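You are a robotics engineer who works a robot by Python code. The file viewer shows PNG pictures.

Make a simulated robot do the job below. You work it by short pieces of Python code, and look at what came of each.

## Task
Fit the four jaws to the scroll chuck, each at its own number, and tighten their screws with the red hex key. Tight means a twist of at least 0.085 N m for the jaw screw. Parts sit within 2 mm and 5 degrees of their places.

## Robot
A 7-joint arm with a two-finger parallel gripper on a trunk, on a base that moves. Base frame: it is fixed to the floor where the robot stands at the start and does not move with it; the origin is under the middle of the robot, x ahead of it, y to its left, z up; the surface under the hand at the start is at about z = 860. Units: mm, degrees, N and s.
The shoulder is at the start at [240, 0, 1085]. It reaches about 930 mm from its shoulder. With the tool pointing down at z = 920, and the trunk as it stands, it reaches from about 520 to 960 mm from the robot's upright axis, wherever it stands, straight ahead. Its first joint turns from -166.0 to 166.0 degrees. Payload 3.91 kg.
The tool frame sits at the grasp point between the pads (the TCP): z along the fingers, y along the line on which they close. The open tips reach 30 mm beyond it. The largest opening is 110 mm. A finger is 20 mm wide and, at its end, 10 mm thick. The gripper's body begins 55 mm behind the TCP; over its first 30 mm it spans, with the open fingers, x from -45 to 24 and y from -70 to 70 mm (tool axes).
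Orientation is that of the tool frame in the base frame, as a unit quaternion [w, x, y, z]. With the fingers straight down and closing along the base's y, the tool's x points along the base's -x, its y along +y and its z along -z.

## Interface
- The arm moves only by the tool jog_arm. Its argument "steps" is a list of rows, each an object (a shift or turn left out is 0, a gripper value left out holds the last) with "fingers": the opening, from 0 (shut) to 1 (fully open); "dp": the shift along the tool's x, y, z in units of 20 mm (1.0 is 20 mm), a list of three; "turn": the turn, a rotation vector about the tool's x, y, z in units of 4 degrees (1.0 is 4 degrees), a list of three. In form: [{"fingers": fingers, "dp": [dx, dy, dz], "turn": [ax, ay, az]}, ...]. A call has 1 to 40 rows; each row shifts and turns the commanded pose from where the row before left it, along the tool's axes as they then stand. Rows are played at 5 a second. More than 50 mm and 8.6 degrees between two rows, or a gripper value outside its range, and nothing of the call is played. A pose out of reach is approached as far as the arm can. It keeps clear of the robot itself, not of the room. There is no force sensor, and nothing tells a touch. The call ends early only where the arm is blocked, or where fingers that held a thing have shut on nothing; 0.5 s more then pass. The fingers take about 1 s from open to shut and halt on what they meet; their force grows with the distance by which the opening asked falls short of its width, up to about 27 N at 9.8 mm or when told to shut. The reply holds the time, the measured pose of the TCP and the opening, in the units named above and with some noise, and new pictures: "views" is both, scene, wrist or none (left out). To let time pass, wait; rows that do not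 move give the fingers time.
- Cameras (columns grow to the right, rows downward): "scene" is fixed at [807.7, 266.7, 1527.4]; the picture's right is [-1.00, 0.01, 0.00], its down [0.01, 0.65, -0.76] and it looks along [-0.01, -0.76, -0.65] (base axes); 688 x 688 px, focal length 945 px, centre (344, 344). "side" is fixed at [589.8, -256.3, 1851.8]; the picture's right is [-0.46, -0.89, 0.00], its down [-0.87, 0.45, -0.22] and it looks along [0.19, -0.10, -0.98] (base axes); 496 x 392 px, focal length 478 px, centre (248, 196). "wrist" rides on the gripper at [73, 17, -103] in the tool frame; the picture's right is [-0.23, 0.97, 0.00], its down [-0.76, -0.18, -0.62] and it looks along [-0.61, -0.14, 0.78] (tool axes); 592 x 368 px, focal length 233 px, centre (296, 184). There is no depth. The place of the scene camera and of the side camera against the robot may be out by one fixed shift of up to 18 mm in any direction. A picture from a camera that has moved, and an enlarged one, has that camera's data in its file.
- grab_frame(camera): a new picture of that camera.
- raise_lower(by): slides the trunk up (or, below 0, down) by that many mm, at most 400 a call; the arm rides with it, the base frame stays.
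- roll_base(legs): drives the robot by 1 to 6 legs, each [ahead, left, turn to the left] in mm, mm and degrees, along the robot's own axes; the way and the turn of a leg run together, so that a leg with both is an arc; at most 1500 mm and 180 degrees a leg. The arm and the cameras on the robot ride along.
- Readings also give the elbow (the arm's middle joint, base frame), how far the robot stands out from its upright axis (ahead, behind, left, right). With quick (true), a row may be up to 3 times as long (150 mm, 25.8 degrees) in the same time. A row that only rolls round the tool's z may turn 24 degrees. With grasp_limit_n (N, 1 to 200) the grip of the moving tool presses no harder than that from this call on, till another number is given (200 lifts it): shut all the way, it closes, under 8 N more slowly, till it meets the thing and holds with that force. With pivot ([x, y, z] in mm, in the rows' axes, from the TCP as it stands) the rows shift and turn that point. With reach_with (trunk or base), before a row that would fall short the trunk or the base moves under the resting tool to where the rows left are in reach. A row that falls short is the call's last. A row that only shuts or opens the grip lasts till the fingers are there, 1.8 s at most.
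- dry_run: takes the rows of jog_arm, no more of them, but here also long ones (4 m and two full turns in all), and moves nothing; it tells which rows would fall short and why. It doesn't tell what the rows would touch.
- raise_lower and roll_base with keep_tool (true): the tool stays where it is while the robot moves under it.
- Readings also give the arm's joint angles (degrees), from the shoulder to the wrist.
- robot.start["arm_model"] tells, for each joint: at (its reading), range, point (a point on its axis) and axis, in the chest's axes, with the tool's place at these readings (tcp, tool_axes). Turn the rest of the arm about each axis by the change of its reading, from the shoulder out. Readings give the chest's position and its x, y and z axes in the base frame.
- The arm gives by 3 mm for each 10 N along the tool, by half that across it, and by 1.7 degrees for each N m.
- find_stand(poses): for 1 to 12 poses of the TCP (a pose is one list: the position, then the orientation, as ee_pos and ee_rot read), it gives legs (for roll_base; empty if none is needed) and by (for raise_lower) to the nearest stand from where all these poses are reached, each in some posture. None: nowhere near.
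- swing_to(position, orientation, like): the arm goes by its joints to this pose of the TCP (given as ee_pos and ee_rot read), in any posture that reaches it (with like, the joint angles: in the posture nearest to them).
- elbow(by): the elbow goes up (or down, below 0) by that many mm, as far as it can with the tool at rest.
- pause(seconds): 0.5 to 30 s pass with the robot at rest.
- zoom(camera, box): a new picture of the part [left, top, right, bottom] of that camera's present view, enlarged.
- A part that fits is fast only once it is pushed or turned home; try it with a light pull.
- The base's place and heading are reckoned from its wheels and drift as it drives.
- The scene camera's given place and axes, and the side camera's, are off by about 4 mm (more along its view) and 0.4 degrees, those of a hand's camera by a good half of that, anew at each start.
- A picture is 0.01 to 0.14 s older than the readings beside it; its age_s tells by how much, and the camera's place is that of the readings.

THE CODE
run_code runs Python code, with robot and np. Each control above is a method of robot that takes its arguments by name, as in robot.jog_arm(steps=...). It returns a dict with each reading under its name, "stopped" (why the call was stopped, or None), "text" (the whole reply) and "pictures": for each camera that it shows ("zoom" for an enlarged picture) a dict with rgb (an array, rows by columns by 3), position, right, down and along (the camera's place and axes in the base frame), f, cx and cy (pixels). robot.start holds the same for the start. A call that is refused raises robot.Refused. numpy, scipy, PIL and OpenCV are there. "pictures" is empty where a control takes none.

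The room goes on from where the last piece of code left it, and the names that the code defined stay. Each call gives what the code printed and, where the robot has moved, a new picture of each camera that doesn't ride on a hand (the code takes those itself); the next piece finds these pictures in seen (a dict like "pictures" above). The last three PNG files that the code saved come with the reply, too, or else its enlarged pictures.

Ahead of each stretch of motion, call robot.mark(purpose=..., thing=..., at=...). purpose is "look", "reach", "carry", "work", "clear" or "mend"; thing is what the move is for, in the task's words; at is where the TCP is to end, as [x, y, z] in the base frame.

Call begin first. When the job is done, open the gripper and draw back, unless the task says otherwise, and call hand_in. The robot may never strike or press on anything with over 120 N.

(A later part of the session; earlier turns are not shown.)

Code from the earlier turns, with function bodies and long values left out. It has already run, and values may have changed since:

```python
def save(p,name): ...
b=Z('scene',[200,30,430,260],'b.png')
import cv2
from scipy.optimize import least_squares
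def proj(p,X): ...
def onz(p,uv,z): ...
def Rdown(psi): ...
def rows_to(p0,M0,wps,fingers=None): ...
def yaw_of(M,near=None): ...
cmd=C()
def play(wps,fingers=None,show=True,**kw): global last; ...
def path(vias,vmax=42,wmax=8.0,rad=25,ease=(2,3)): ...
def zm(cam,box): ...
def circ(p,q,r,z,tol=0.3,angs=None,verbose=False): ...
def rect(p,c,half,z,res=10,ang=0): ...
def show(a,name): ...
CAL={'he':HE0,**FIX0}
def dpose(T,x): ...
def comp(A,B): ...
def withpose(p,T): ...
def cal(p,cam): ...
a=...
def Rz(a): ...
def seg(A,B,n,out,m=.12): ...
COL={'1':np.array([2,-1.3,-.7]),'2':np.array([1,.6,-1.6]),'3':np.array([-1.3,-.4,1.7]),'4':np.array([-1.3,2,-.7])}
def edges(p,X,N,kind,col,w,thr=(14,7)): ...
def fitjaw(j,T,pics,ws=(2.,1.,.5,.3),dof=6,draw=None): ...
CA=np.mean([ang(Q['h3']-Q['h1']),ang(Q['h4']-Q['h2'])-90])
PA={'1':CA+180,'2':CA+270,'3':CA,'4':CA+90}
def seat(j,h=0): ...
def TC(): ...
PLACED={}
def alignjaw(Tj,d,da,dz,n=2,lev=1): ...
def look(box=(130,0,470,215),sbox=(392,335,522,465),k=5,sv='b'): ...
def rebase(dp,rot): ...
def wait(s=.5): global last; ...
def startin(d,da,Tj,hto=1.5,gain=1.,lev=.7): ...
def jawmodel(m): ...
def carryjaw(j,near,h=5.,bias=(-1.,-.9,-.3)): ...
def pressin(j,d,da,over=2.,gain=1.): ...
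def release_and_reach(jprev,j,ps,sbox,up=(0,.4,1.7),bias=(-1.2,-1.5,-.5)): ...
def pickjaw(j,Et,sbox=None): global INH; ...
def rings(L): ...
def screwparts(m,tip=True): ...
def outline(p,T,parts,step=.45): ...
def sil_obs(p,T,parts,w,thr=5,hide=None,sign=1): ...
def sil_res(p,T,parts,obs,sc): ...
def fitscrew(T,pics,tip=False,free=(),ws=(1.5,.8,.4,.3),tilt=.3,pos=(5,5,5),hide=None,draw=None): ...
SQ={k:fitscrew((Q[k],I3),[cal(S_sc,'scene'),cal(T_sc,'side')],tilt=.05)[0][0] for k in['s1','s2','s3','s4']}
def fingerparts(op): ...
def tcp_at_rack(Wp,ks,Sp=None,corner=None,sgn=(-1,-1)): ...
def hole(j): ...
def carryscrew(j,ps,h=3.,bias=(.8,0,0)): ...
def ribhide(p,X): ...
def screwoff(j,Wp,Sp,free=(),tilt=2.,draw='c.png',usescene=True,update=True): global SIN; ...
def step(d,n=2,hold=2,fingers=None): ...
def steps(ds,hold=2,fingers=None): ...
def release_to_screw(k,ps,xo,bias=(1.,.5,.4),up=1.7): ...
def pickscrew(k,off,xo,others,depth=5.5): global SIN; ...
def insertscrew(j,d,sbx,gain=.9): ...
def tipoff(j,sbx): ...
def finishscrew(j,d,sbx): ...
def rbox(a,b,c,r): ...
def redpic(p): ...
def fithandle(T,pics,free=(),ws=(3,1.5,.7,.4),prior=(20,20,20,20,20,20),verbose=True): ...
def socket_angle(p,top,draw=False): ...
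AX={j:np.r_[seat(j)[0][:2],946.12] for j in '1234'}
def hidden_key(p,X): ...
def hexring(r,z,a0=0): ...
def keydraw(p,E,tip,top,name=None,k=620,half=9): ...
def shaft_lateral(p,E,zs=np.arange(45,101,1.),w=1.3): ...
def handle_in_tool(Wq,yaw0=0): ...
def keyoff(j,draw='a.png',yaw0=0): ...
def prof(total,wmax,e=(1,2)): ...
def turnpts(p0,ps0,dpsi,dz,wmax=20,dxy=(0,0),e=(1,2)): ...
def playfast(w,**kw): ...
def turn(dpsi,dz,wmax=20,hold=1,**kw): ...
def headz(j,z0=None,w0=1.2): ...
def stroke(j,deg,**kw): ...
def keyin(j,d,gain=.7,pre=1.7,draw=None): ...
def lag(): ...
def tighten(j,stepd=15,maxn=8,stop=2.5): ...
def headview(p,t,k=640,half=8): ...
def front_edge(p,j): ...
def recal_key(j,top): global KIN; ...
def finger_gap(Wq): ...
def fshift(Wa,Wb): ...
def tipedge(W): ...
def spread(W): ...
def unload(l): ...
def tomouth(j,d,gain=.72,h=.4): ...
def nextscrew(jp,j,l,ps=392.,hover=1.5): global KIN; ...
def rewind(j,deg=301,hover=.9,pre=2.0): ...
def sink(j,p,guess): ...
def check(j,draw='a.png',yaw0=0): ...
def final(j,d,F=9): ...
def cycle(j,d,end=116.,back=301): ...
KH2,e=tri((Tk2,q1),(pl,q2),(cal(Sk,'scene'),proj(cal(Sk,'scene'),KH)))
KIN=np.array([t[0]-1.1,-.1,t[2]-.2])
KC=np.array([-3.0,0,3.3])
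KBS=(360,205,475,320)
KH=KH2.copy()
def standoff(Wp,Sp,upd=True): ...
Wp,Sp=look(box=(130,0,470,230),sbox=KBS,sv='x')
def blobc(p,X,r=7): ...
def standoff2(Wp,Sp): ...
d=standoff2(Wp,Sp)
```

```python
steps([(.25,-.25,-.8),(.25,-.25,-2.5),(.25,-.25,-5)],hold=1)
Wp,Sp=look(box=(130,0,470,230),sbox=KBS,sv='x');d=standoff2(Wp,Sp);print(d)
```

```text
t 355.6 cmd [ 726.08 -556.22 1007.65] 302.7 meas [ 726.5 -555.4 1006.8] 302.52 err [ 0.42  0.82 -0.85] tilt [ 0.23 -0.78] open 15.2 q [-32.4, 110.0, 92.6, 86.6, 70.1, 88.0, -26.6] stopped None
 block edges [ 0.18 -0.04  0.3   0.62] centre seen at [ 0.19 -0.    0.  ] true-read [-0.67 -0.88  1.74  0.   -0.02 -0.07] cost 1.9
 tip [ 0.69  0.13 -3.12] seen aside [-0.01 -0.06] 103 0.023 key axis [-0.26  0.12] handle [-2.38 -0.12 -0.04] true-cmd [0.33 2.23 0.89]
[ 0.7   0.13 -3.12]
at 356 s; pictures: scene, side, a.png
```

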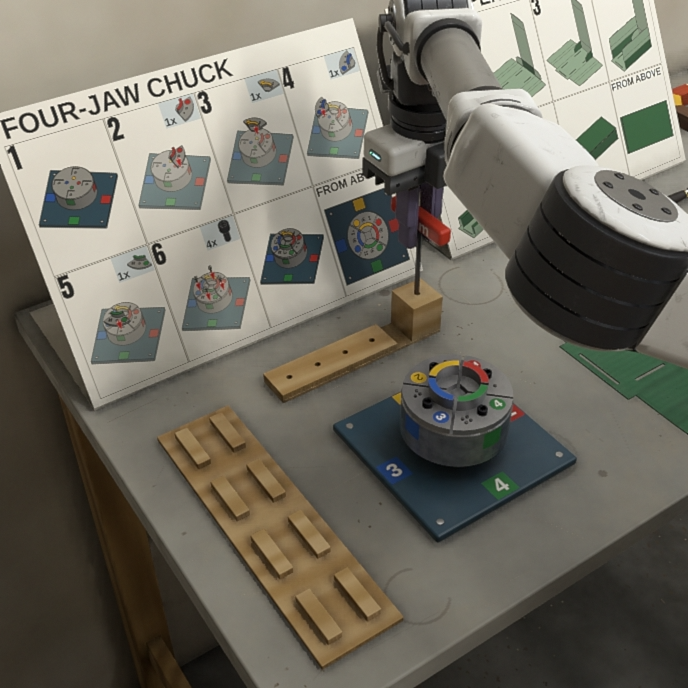

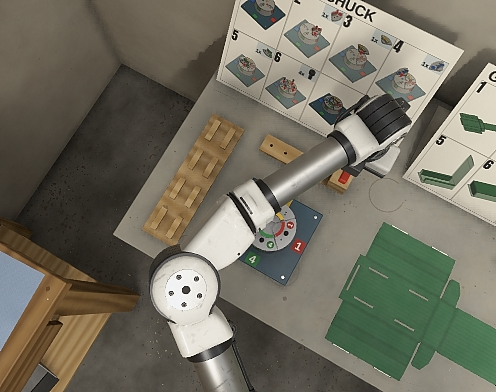

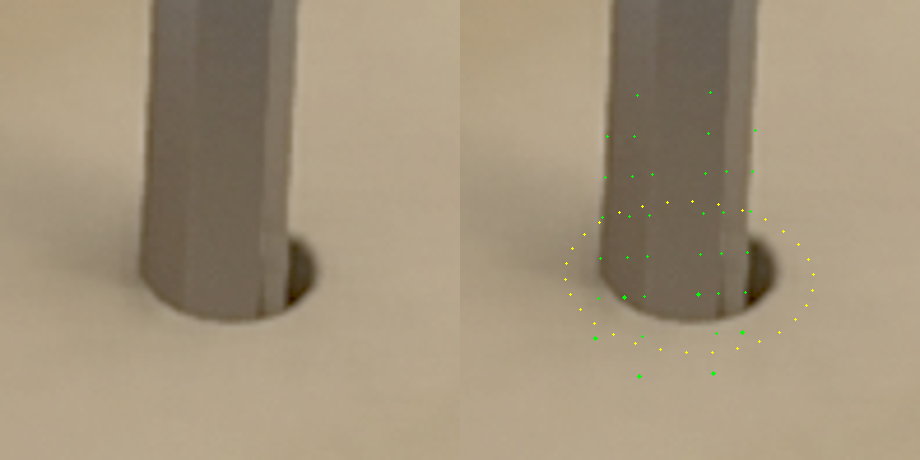

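```python
robot.mark(purpose='carry',thing='red hex key',at=[725.5,-556.3,966.0])
r=steps([(-.4,-.1,-4),(-.5,-.1,-13),(-.55,-.1,-24),(-.6,-.1,-34),(-.6,-.1,-39.5),(-.6,-.1,-41.7)],hold=1)
Wp,Sp=look(box=(130,0,470,230),sbox=KBS,sv='ab')
try:
    print(standoff2(Wp,Sp))
except Exception as e:
    print('err',e)
```

```text
t 357.1 cmd [ 725.48 -556.32  965.95] 302.7 meas [ 723.5 -556.5  965.9] 302.51 err [-1.98 -0.18 -0.05] tilt [ 0.28 -0.68] open 15.2 q [-32.4, 107.2, 95.3, 88.8, 73.0, 84.5, -28.0] stopped None
 block edges [-0.19 -0.9   0.56  0.16] centre seen at [ 0.03 -0.4   0.  ] true-read [-0.29 -0.42  0.78  0.01 -0.02 -0.05] cost 0.6
 tip [ -0.86   0.17 -44.97] seen aside [-1.16 -2.19] 50 0.083 key axis [-0.2   0.23] handle [-0.4 -0.4  0.3] true-cmd [-0.72  2.18  0.73]
[  0.29   0.04 -44.97]
at 357 s; pictures: scene, side, b.png, a.png
```

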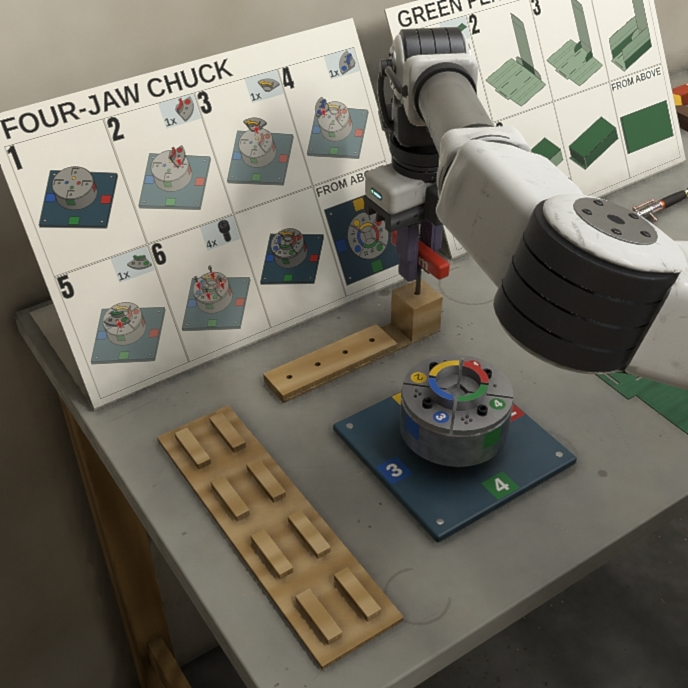

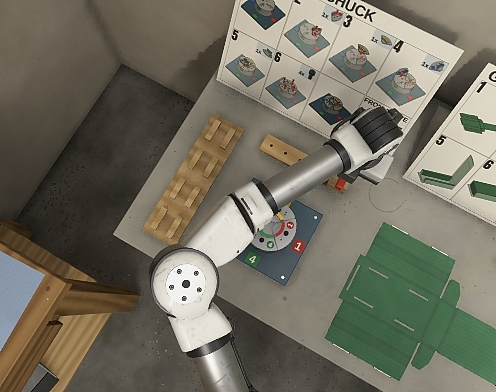

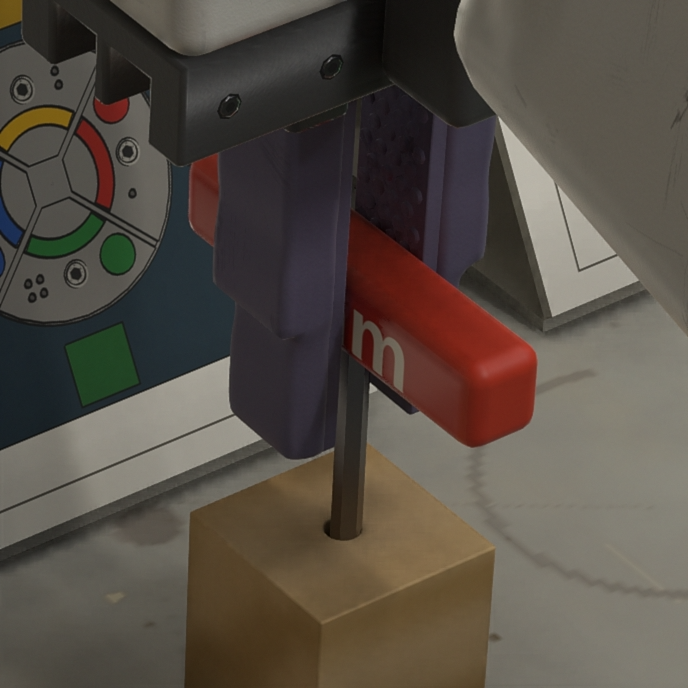

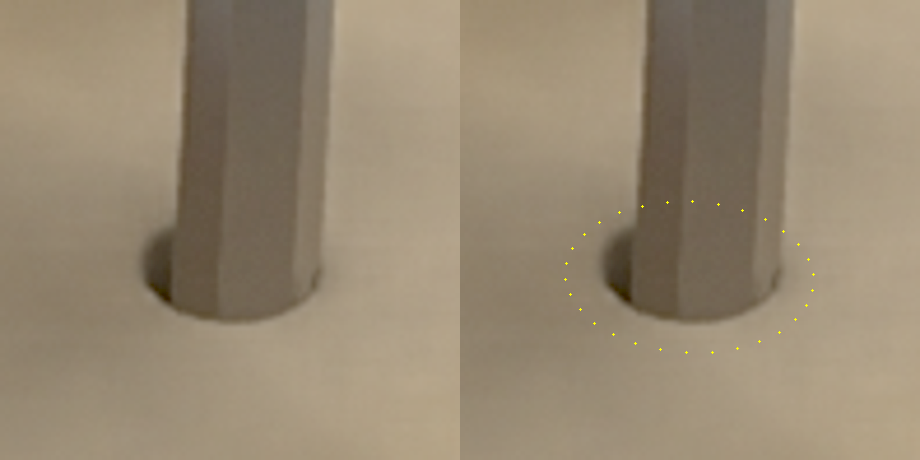

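```python
x,y,_=cmd.p
wps=path([(x,y,1050,302.7),(610,-480,1110,302.7)],vmax=38,rad=25)
# test first, nothing moves
W=[(np.array(w[0],float),Rdown(w[1])) for w in wps]
print(robot.dry_run(steps=rows_to(cmd.p,cmd.M,W,None))['text'])
for w in wps: print(np.round(w[0],1),w[1])
```

```text
every row is in reach
[ 725.5 -556.3  975. ] 302.7
[ 725.5 -556.3  997.2] 302.7
[ 724.6 -555.8 1034.9] 302.7
[ 704.  -542.1 1061.1] 302.7
[ 675.2 -523.1 1076.1] 302.7
[ 646.3 -504.  1091.1] 302.7
[ 626.5 -490.9 1101.4] 302.7
[ 614.8 -483.1 1107.5] 302.7
[ 610. -480. 1110.] 302.7
at 357 s; pictures: scene, side
```

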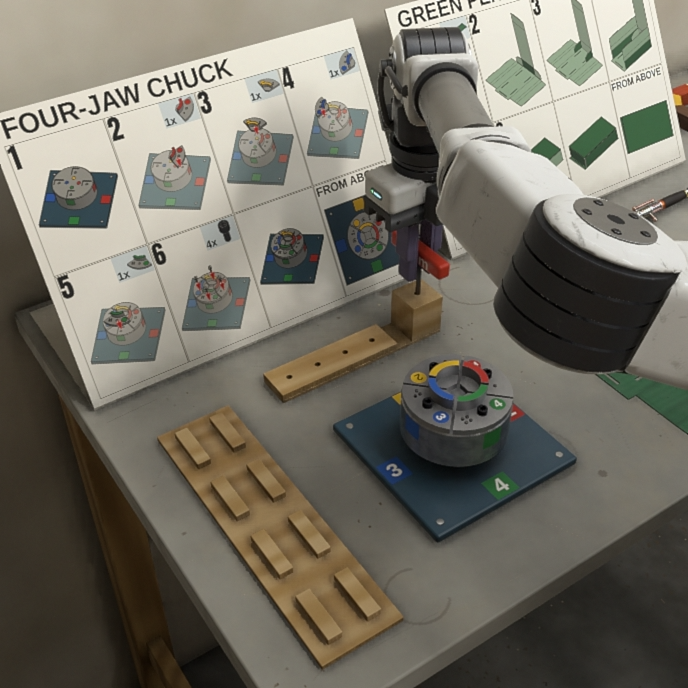

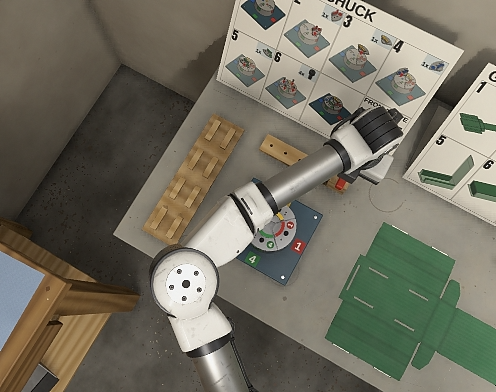

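```python
robot.mark(purpose='clear',thing='red hex key',at=[610,-480,1110])
allw=[(cmd.p.copy(),cmd.psi,cmd.M)]+wps
fg=[36/110]*4+[1.0]*(len(allw)-4)
r=play(allw,fingers=fg)
K=zm('scene',KBS);save(K,'a.png')
S=zm('scene',(398,335,513,450));save(S,'b.png')
D=zm('side',(228,192,311,258));save(D,'c.png')
```

```text
t 359.9 cmd [ 610. -480. 1110.] 302.7 meas [ 608.4 -478.9 1110. ] 302.61 err [-1.6  1.1  0. ] tilt [0.06 0.36] open 109.8 q [-44.7, 113.8, 71.3, 107.7, 61.3, 99.1, -42.4] stopped None
at 360 s; pictures: scene, side, a.png, b.png, c.png
```

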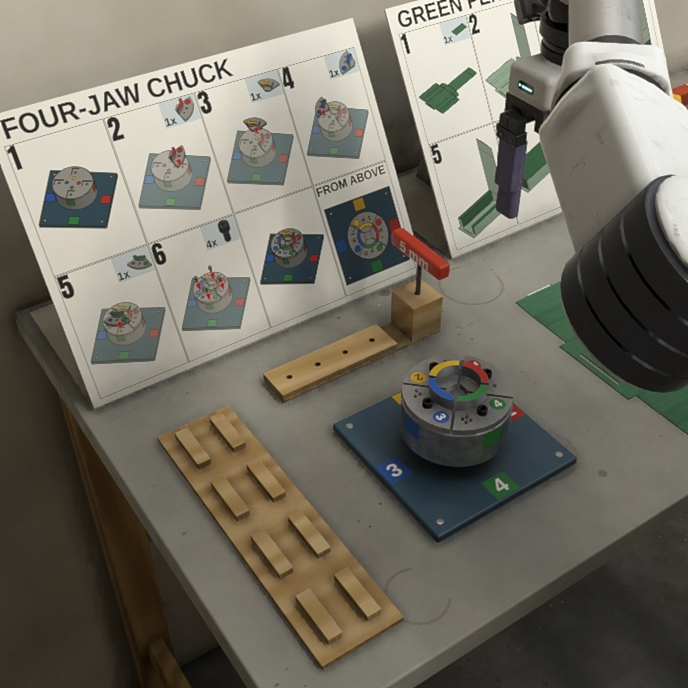

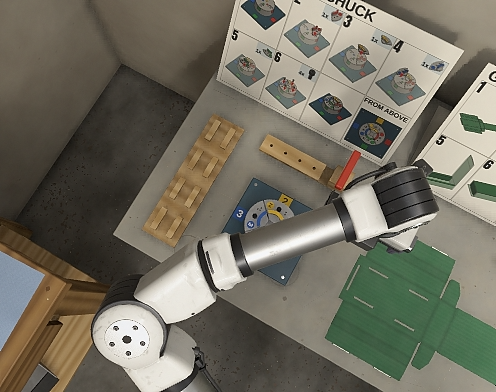

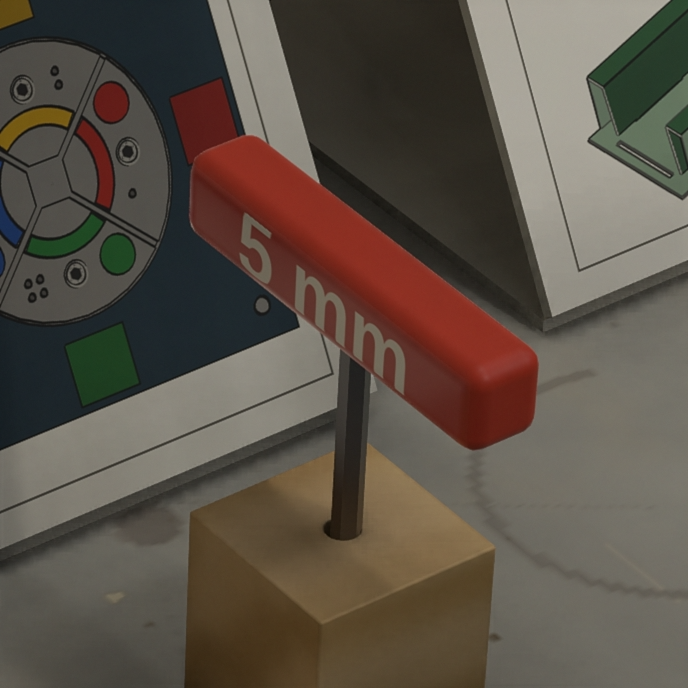

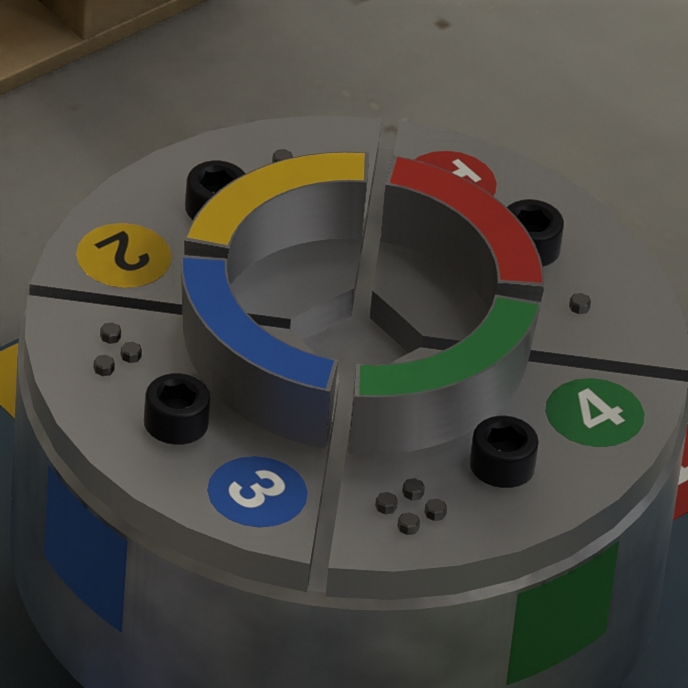

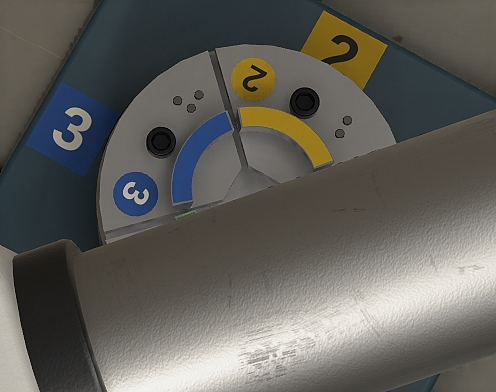

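```python
Sx=cal(zm('scene',(398,335,513,450)),'scene')
for j in (1,2,3,4):
    T=fitjaw(j,PLACED[j],[Sx],dof=3)
    s=seat(j)
    print('   off seat',np.round(T[0]-s[0],2),'yaw off',round((yaw_of(T[1])-yaw_of(s[1])+180)%360-180,2),'screw sunk',sink(j,Sx,4))
# compare the whole scene with the start
a=np.array(robot.start['pictures']['scene']['rgb']).astype(np.uint8);b=np.array(robot.grab_frame(camera='scene')['pictures']['scene']['rgb']).astype(np.uint8)
show(np.hstack([a,b]),'a.png')
w=robot.grab_frame(camera='wrist')['pictures']['wrist'];save(w,'b.png')
```

```text
Traceback (most recent call last):
  File "code129", line 3, in <module>
    T=fitjaw(j,PLACED[j],[Sx],dof=3)
               ~~~~~~^^^
KeyError: 1
at 360 s; pictures: 2073_zoom.png
```

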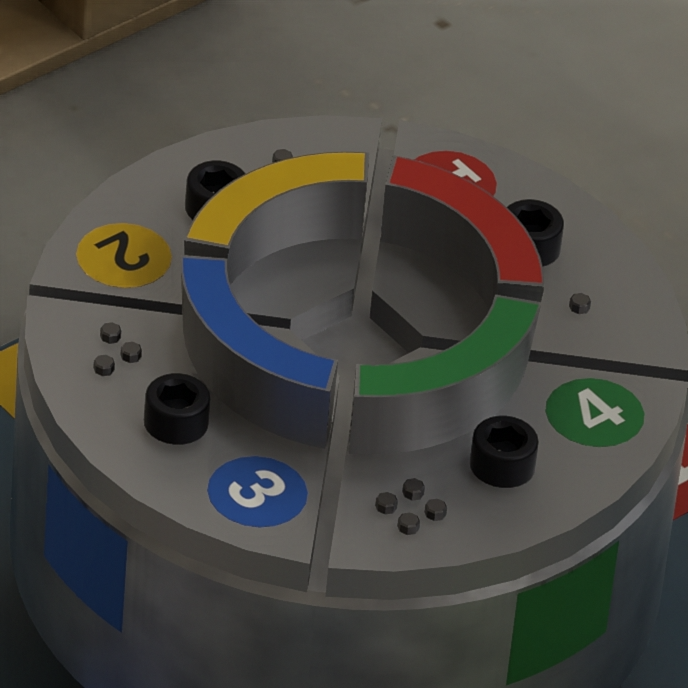

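```python
print(list(PLACED.keys()),list(AX.keys()),list(PA.keys()),list(COL.keys()))
for j in sorted(PLACED.keys()):
    T=fitjaw(j,PLACED[j],[Sx],dof=3)
    s=seat(j)
    print('   off seat',np.round(T[0]-s[0],2),'yaw off',round((yaw_of(T[1])-yaw_of(s[1])+180)%360-180,2),'screw sunk',sink(j,Sx,4))
a=np.array(robot.start['pictures']['scene']['rgb']).astype(np.uint8);b=np.array(robot.grab_frame(camera='scene')['pictures']['scene']['rgb']).astype(np.uint8)
show(np.hstack([a,b]),'a.png')
w=robot.grab_frame(camera='wrist')['pictures']['wrist'];save(w,'b.png')
```

```text
['1', '2', '3', '4'] ['1', '2', '3', '4'] ['1', '2', '3', '4'] ['1', '2', '3', '4']
 jaw 1 at [ 671.83 -388.81  936.35] yaw 212.51 tilt [0.09 0.03] n [126] mad 0.014
   off seat [-0.42  0.05 -0.03] yaw off -0.25 screw sunk (3.99, 0.99, 20)
 jaw 2 at [ 720.35 -399.46  936.35] yaw 302.47 tilt [-0.09  0.06] n [183] mad 0.015
   off seat [-0.05 -0.16 -0.03] yaw off -0.29 screw sunk (3.98, 0.99, 18)
 jaw 3 at [ 730.99 -351.39  936.35] yaw 32.72 tilt [-0.09 -0.  ] n [193] mad 0.027
   off seat [ 0.14 -0.22 -0.03] yaw off -0.05 screw sunk (3.97, 0.97, 47)
 jaw 4 at [ 682.58 -340.48  936.37] yaw 122.68 tilt [0.04 0.  ] n [188] mad 0.025
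   off seat [-0.12  0.27 -0.01] yaw off -0.08 screw sunk (4.01, 0.97, 47)
at 360 s; pictures: a.png, b.png
```

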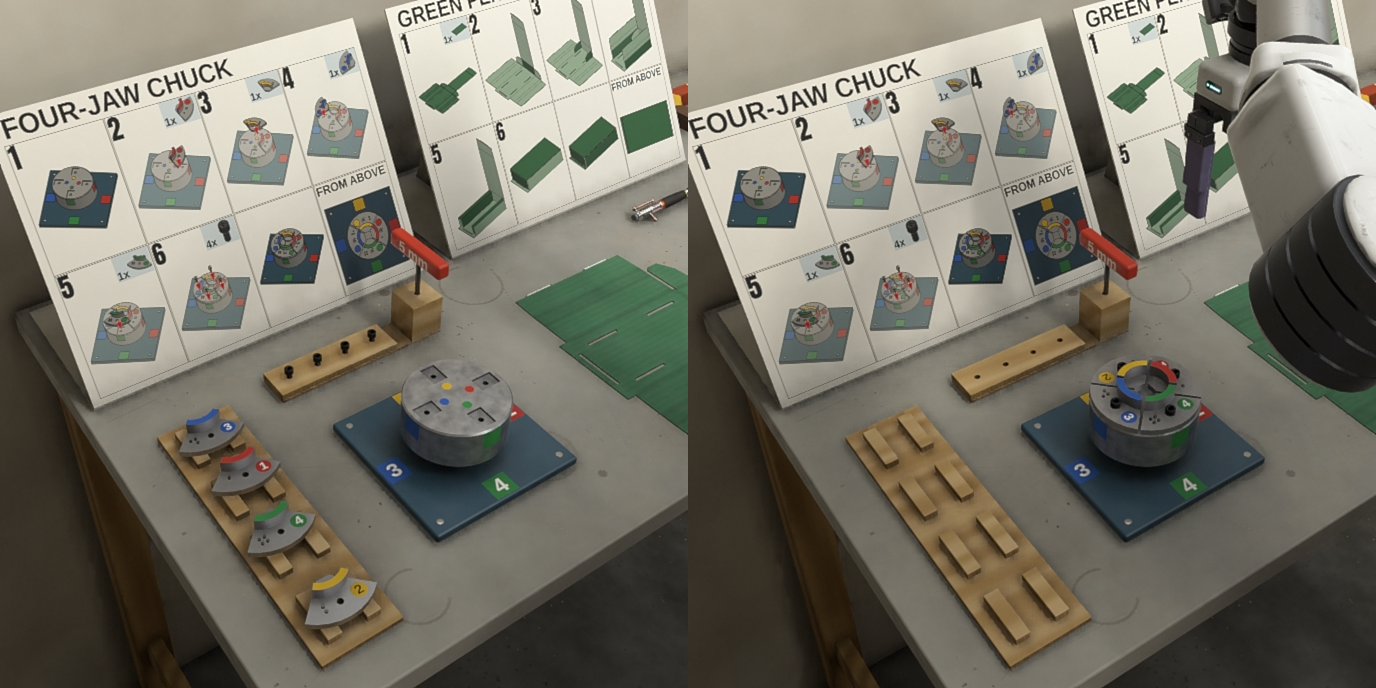

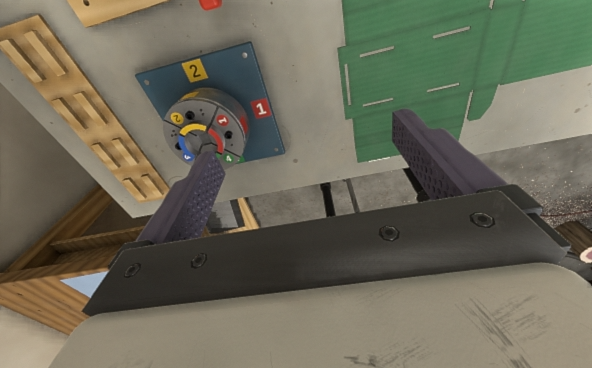

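Request:
hand_in()

```text
Handed in.
```

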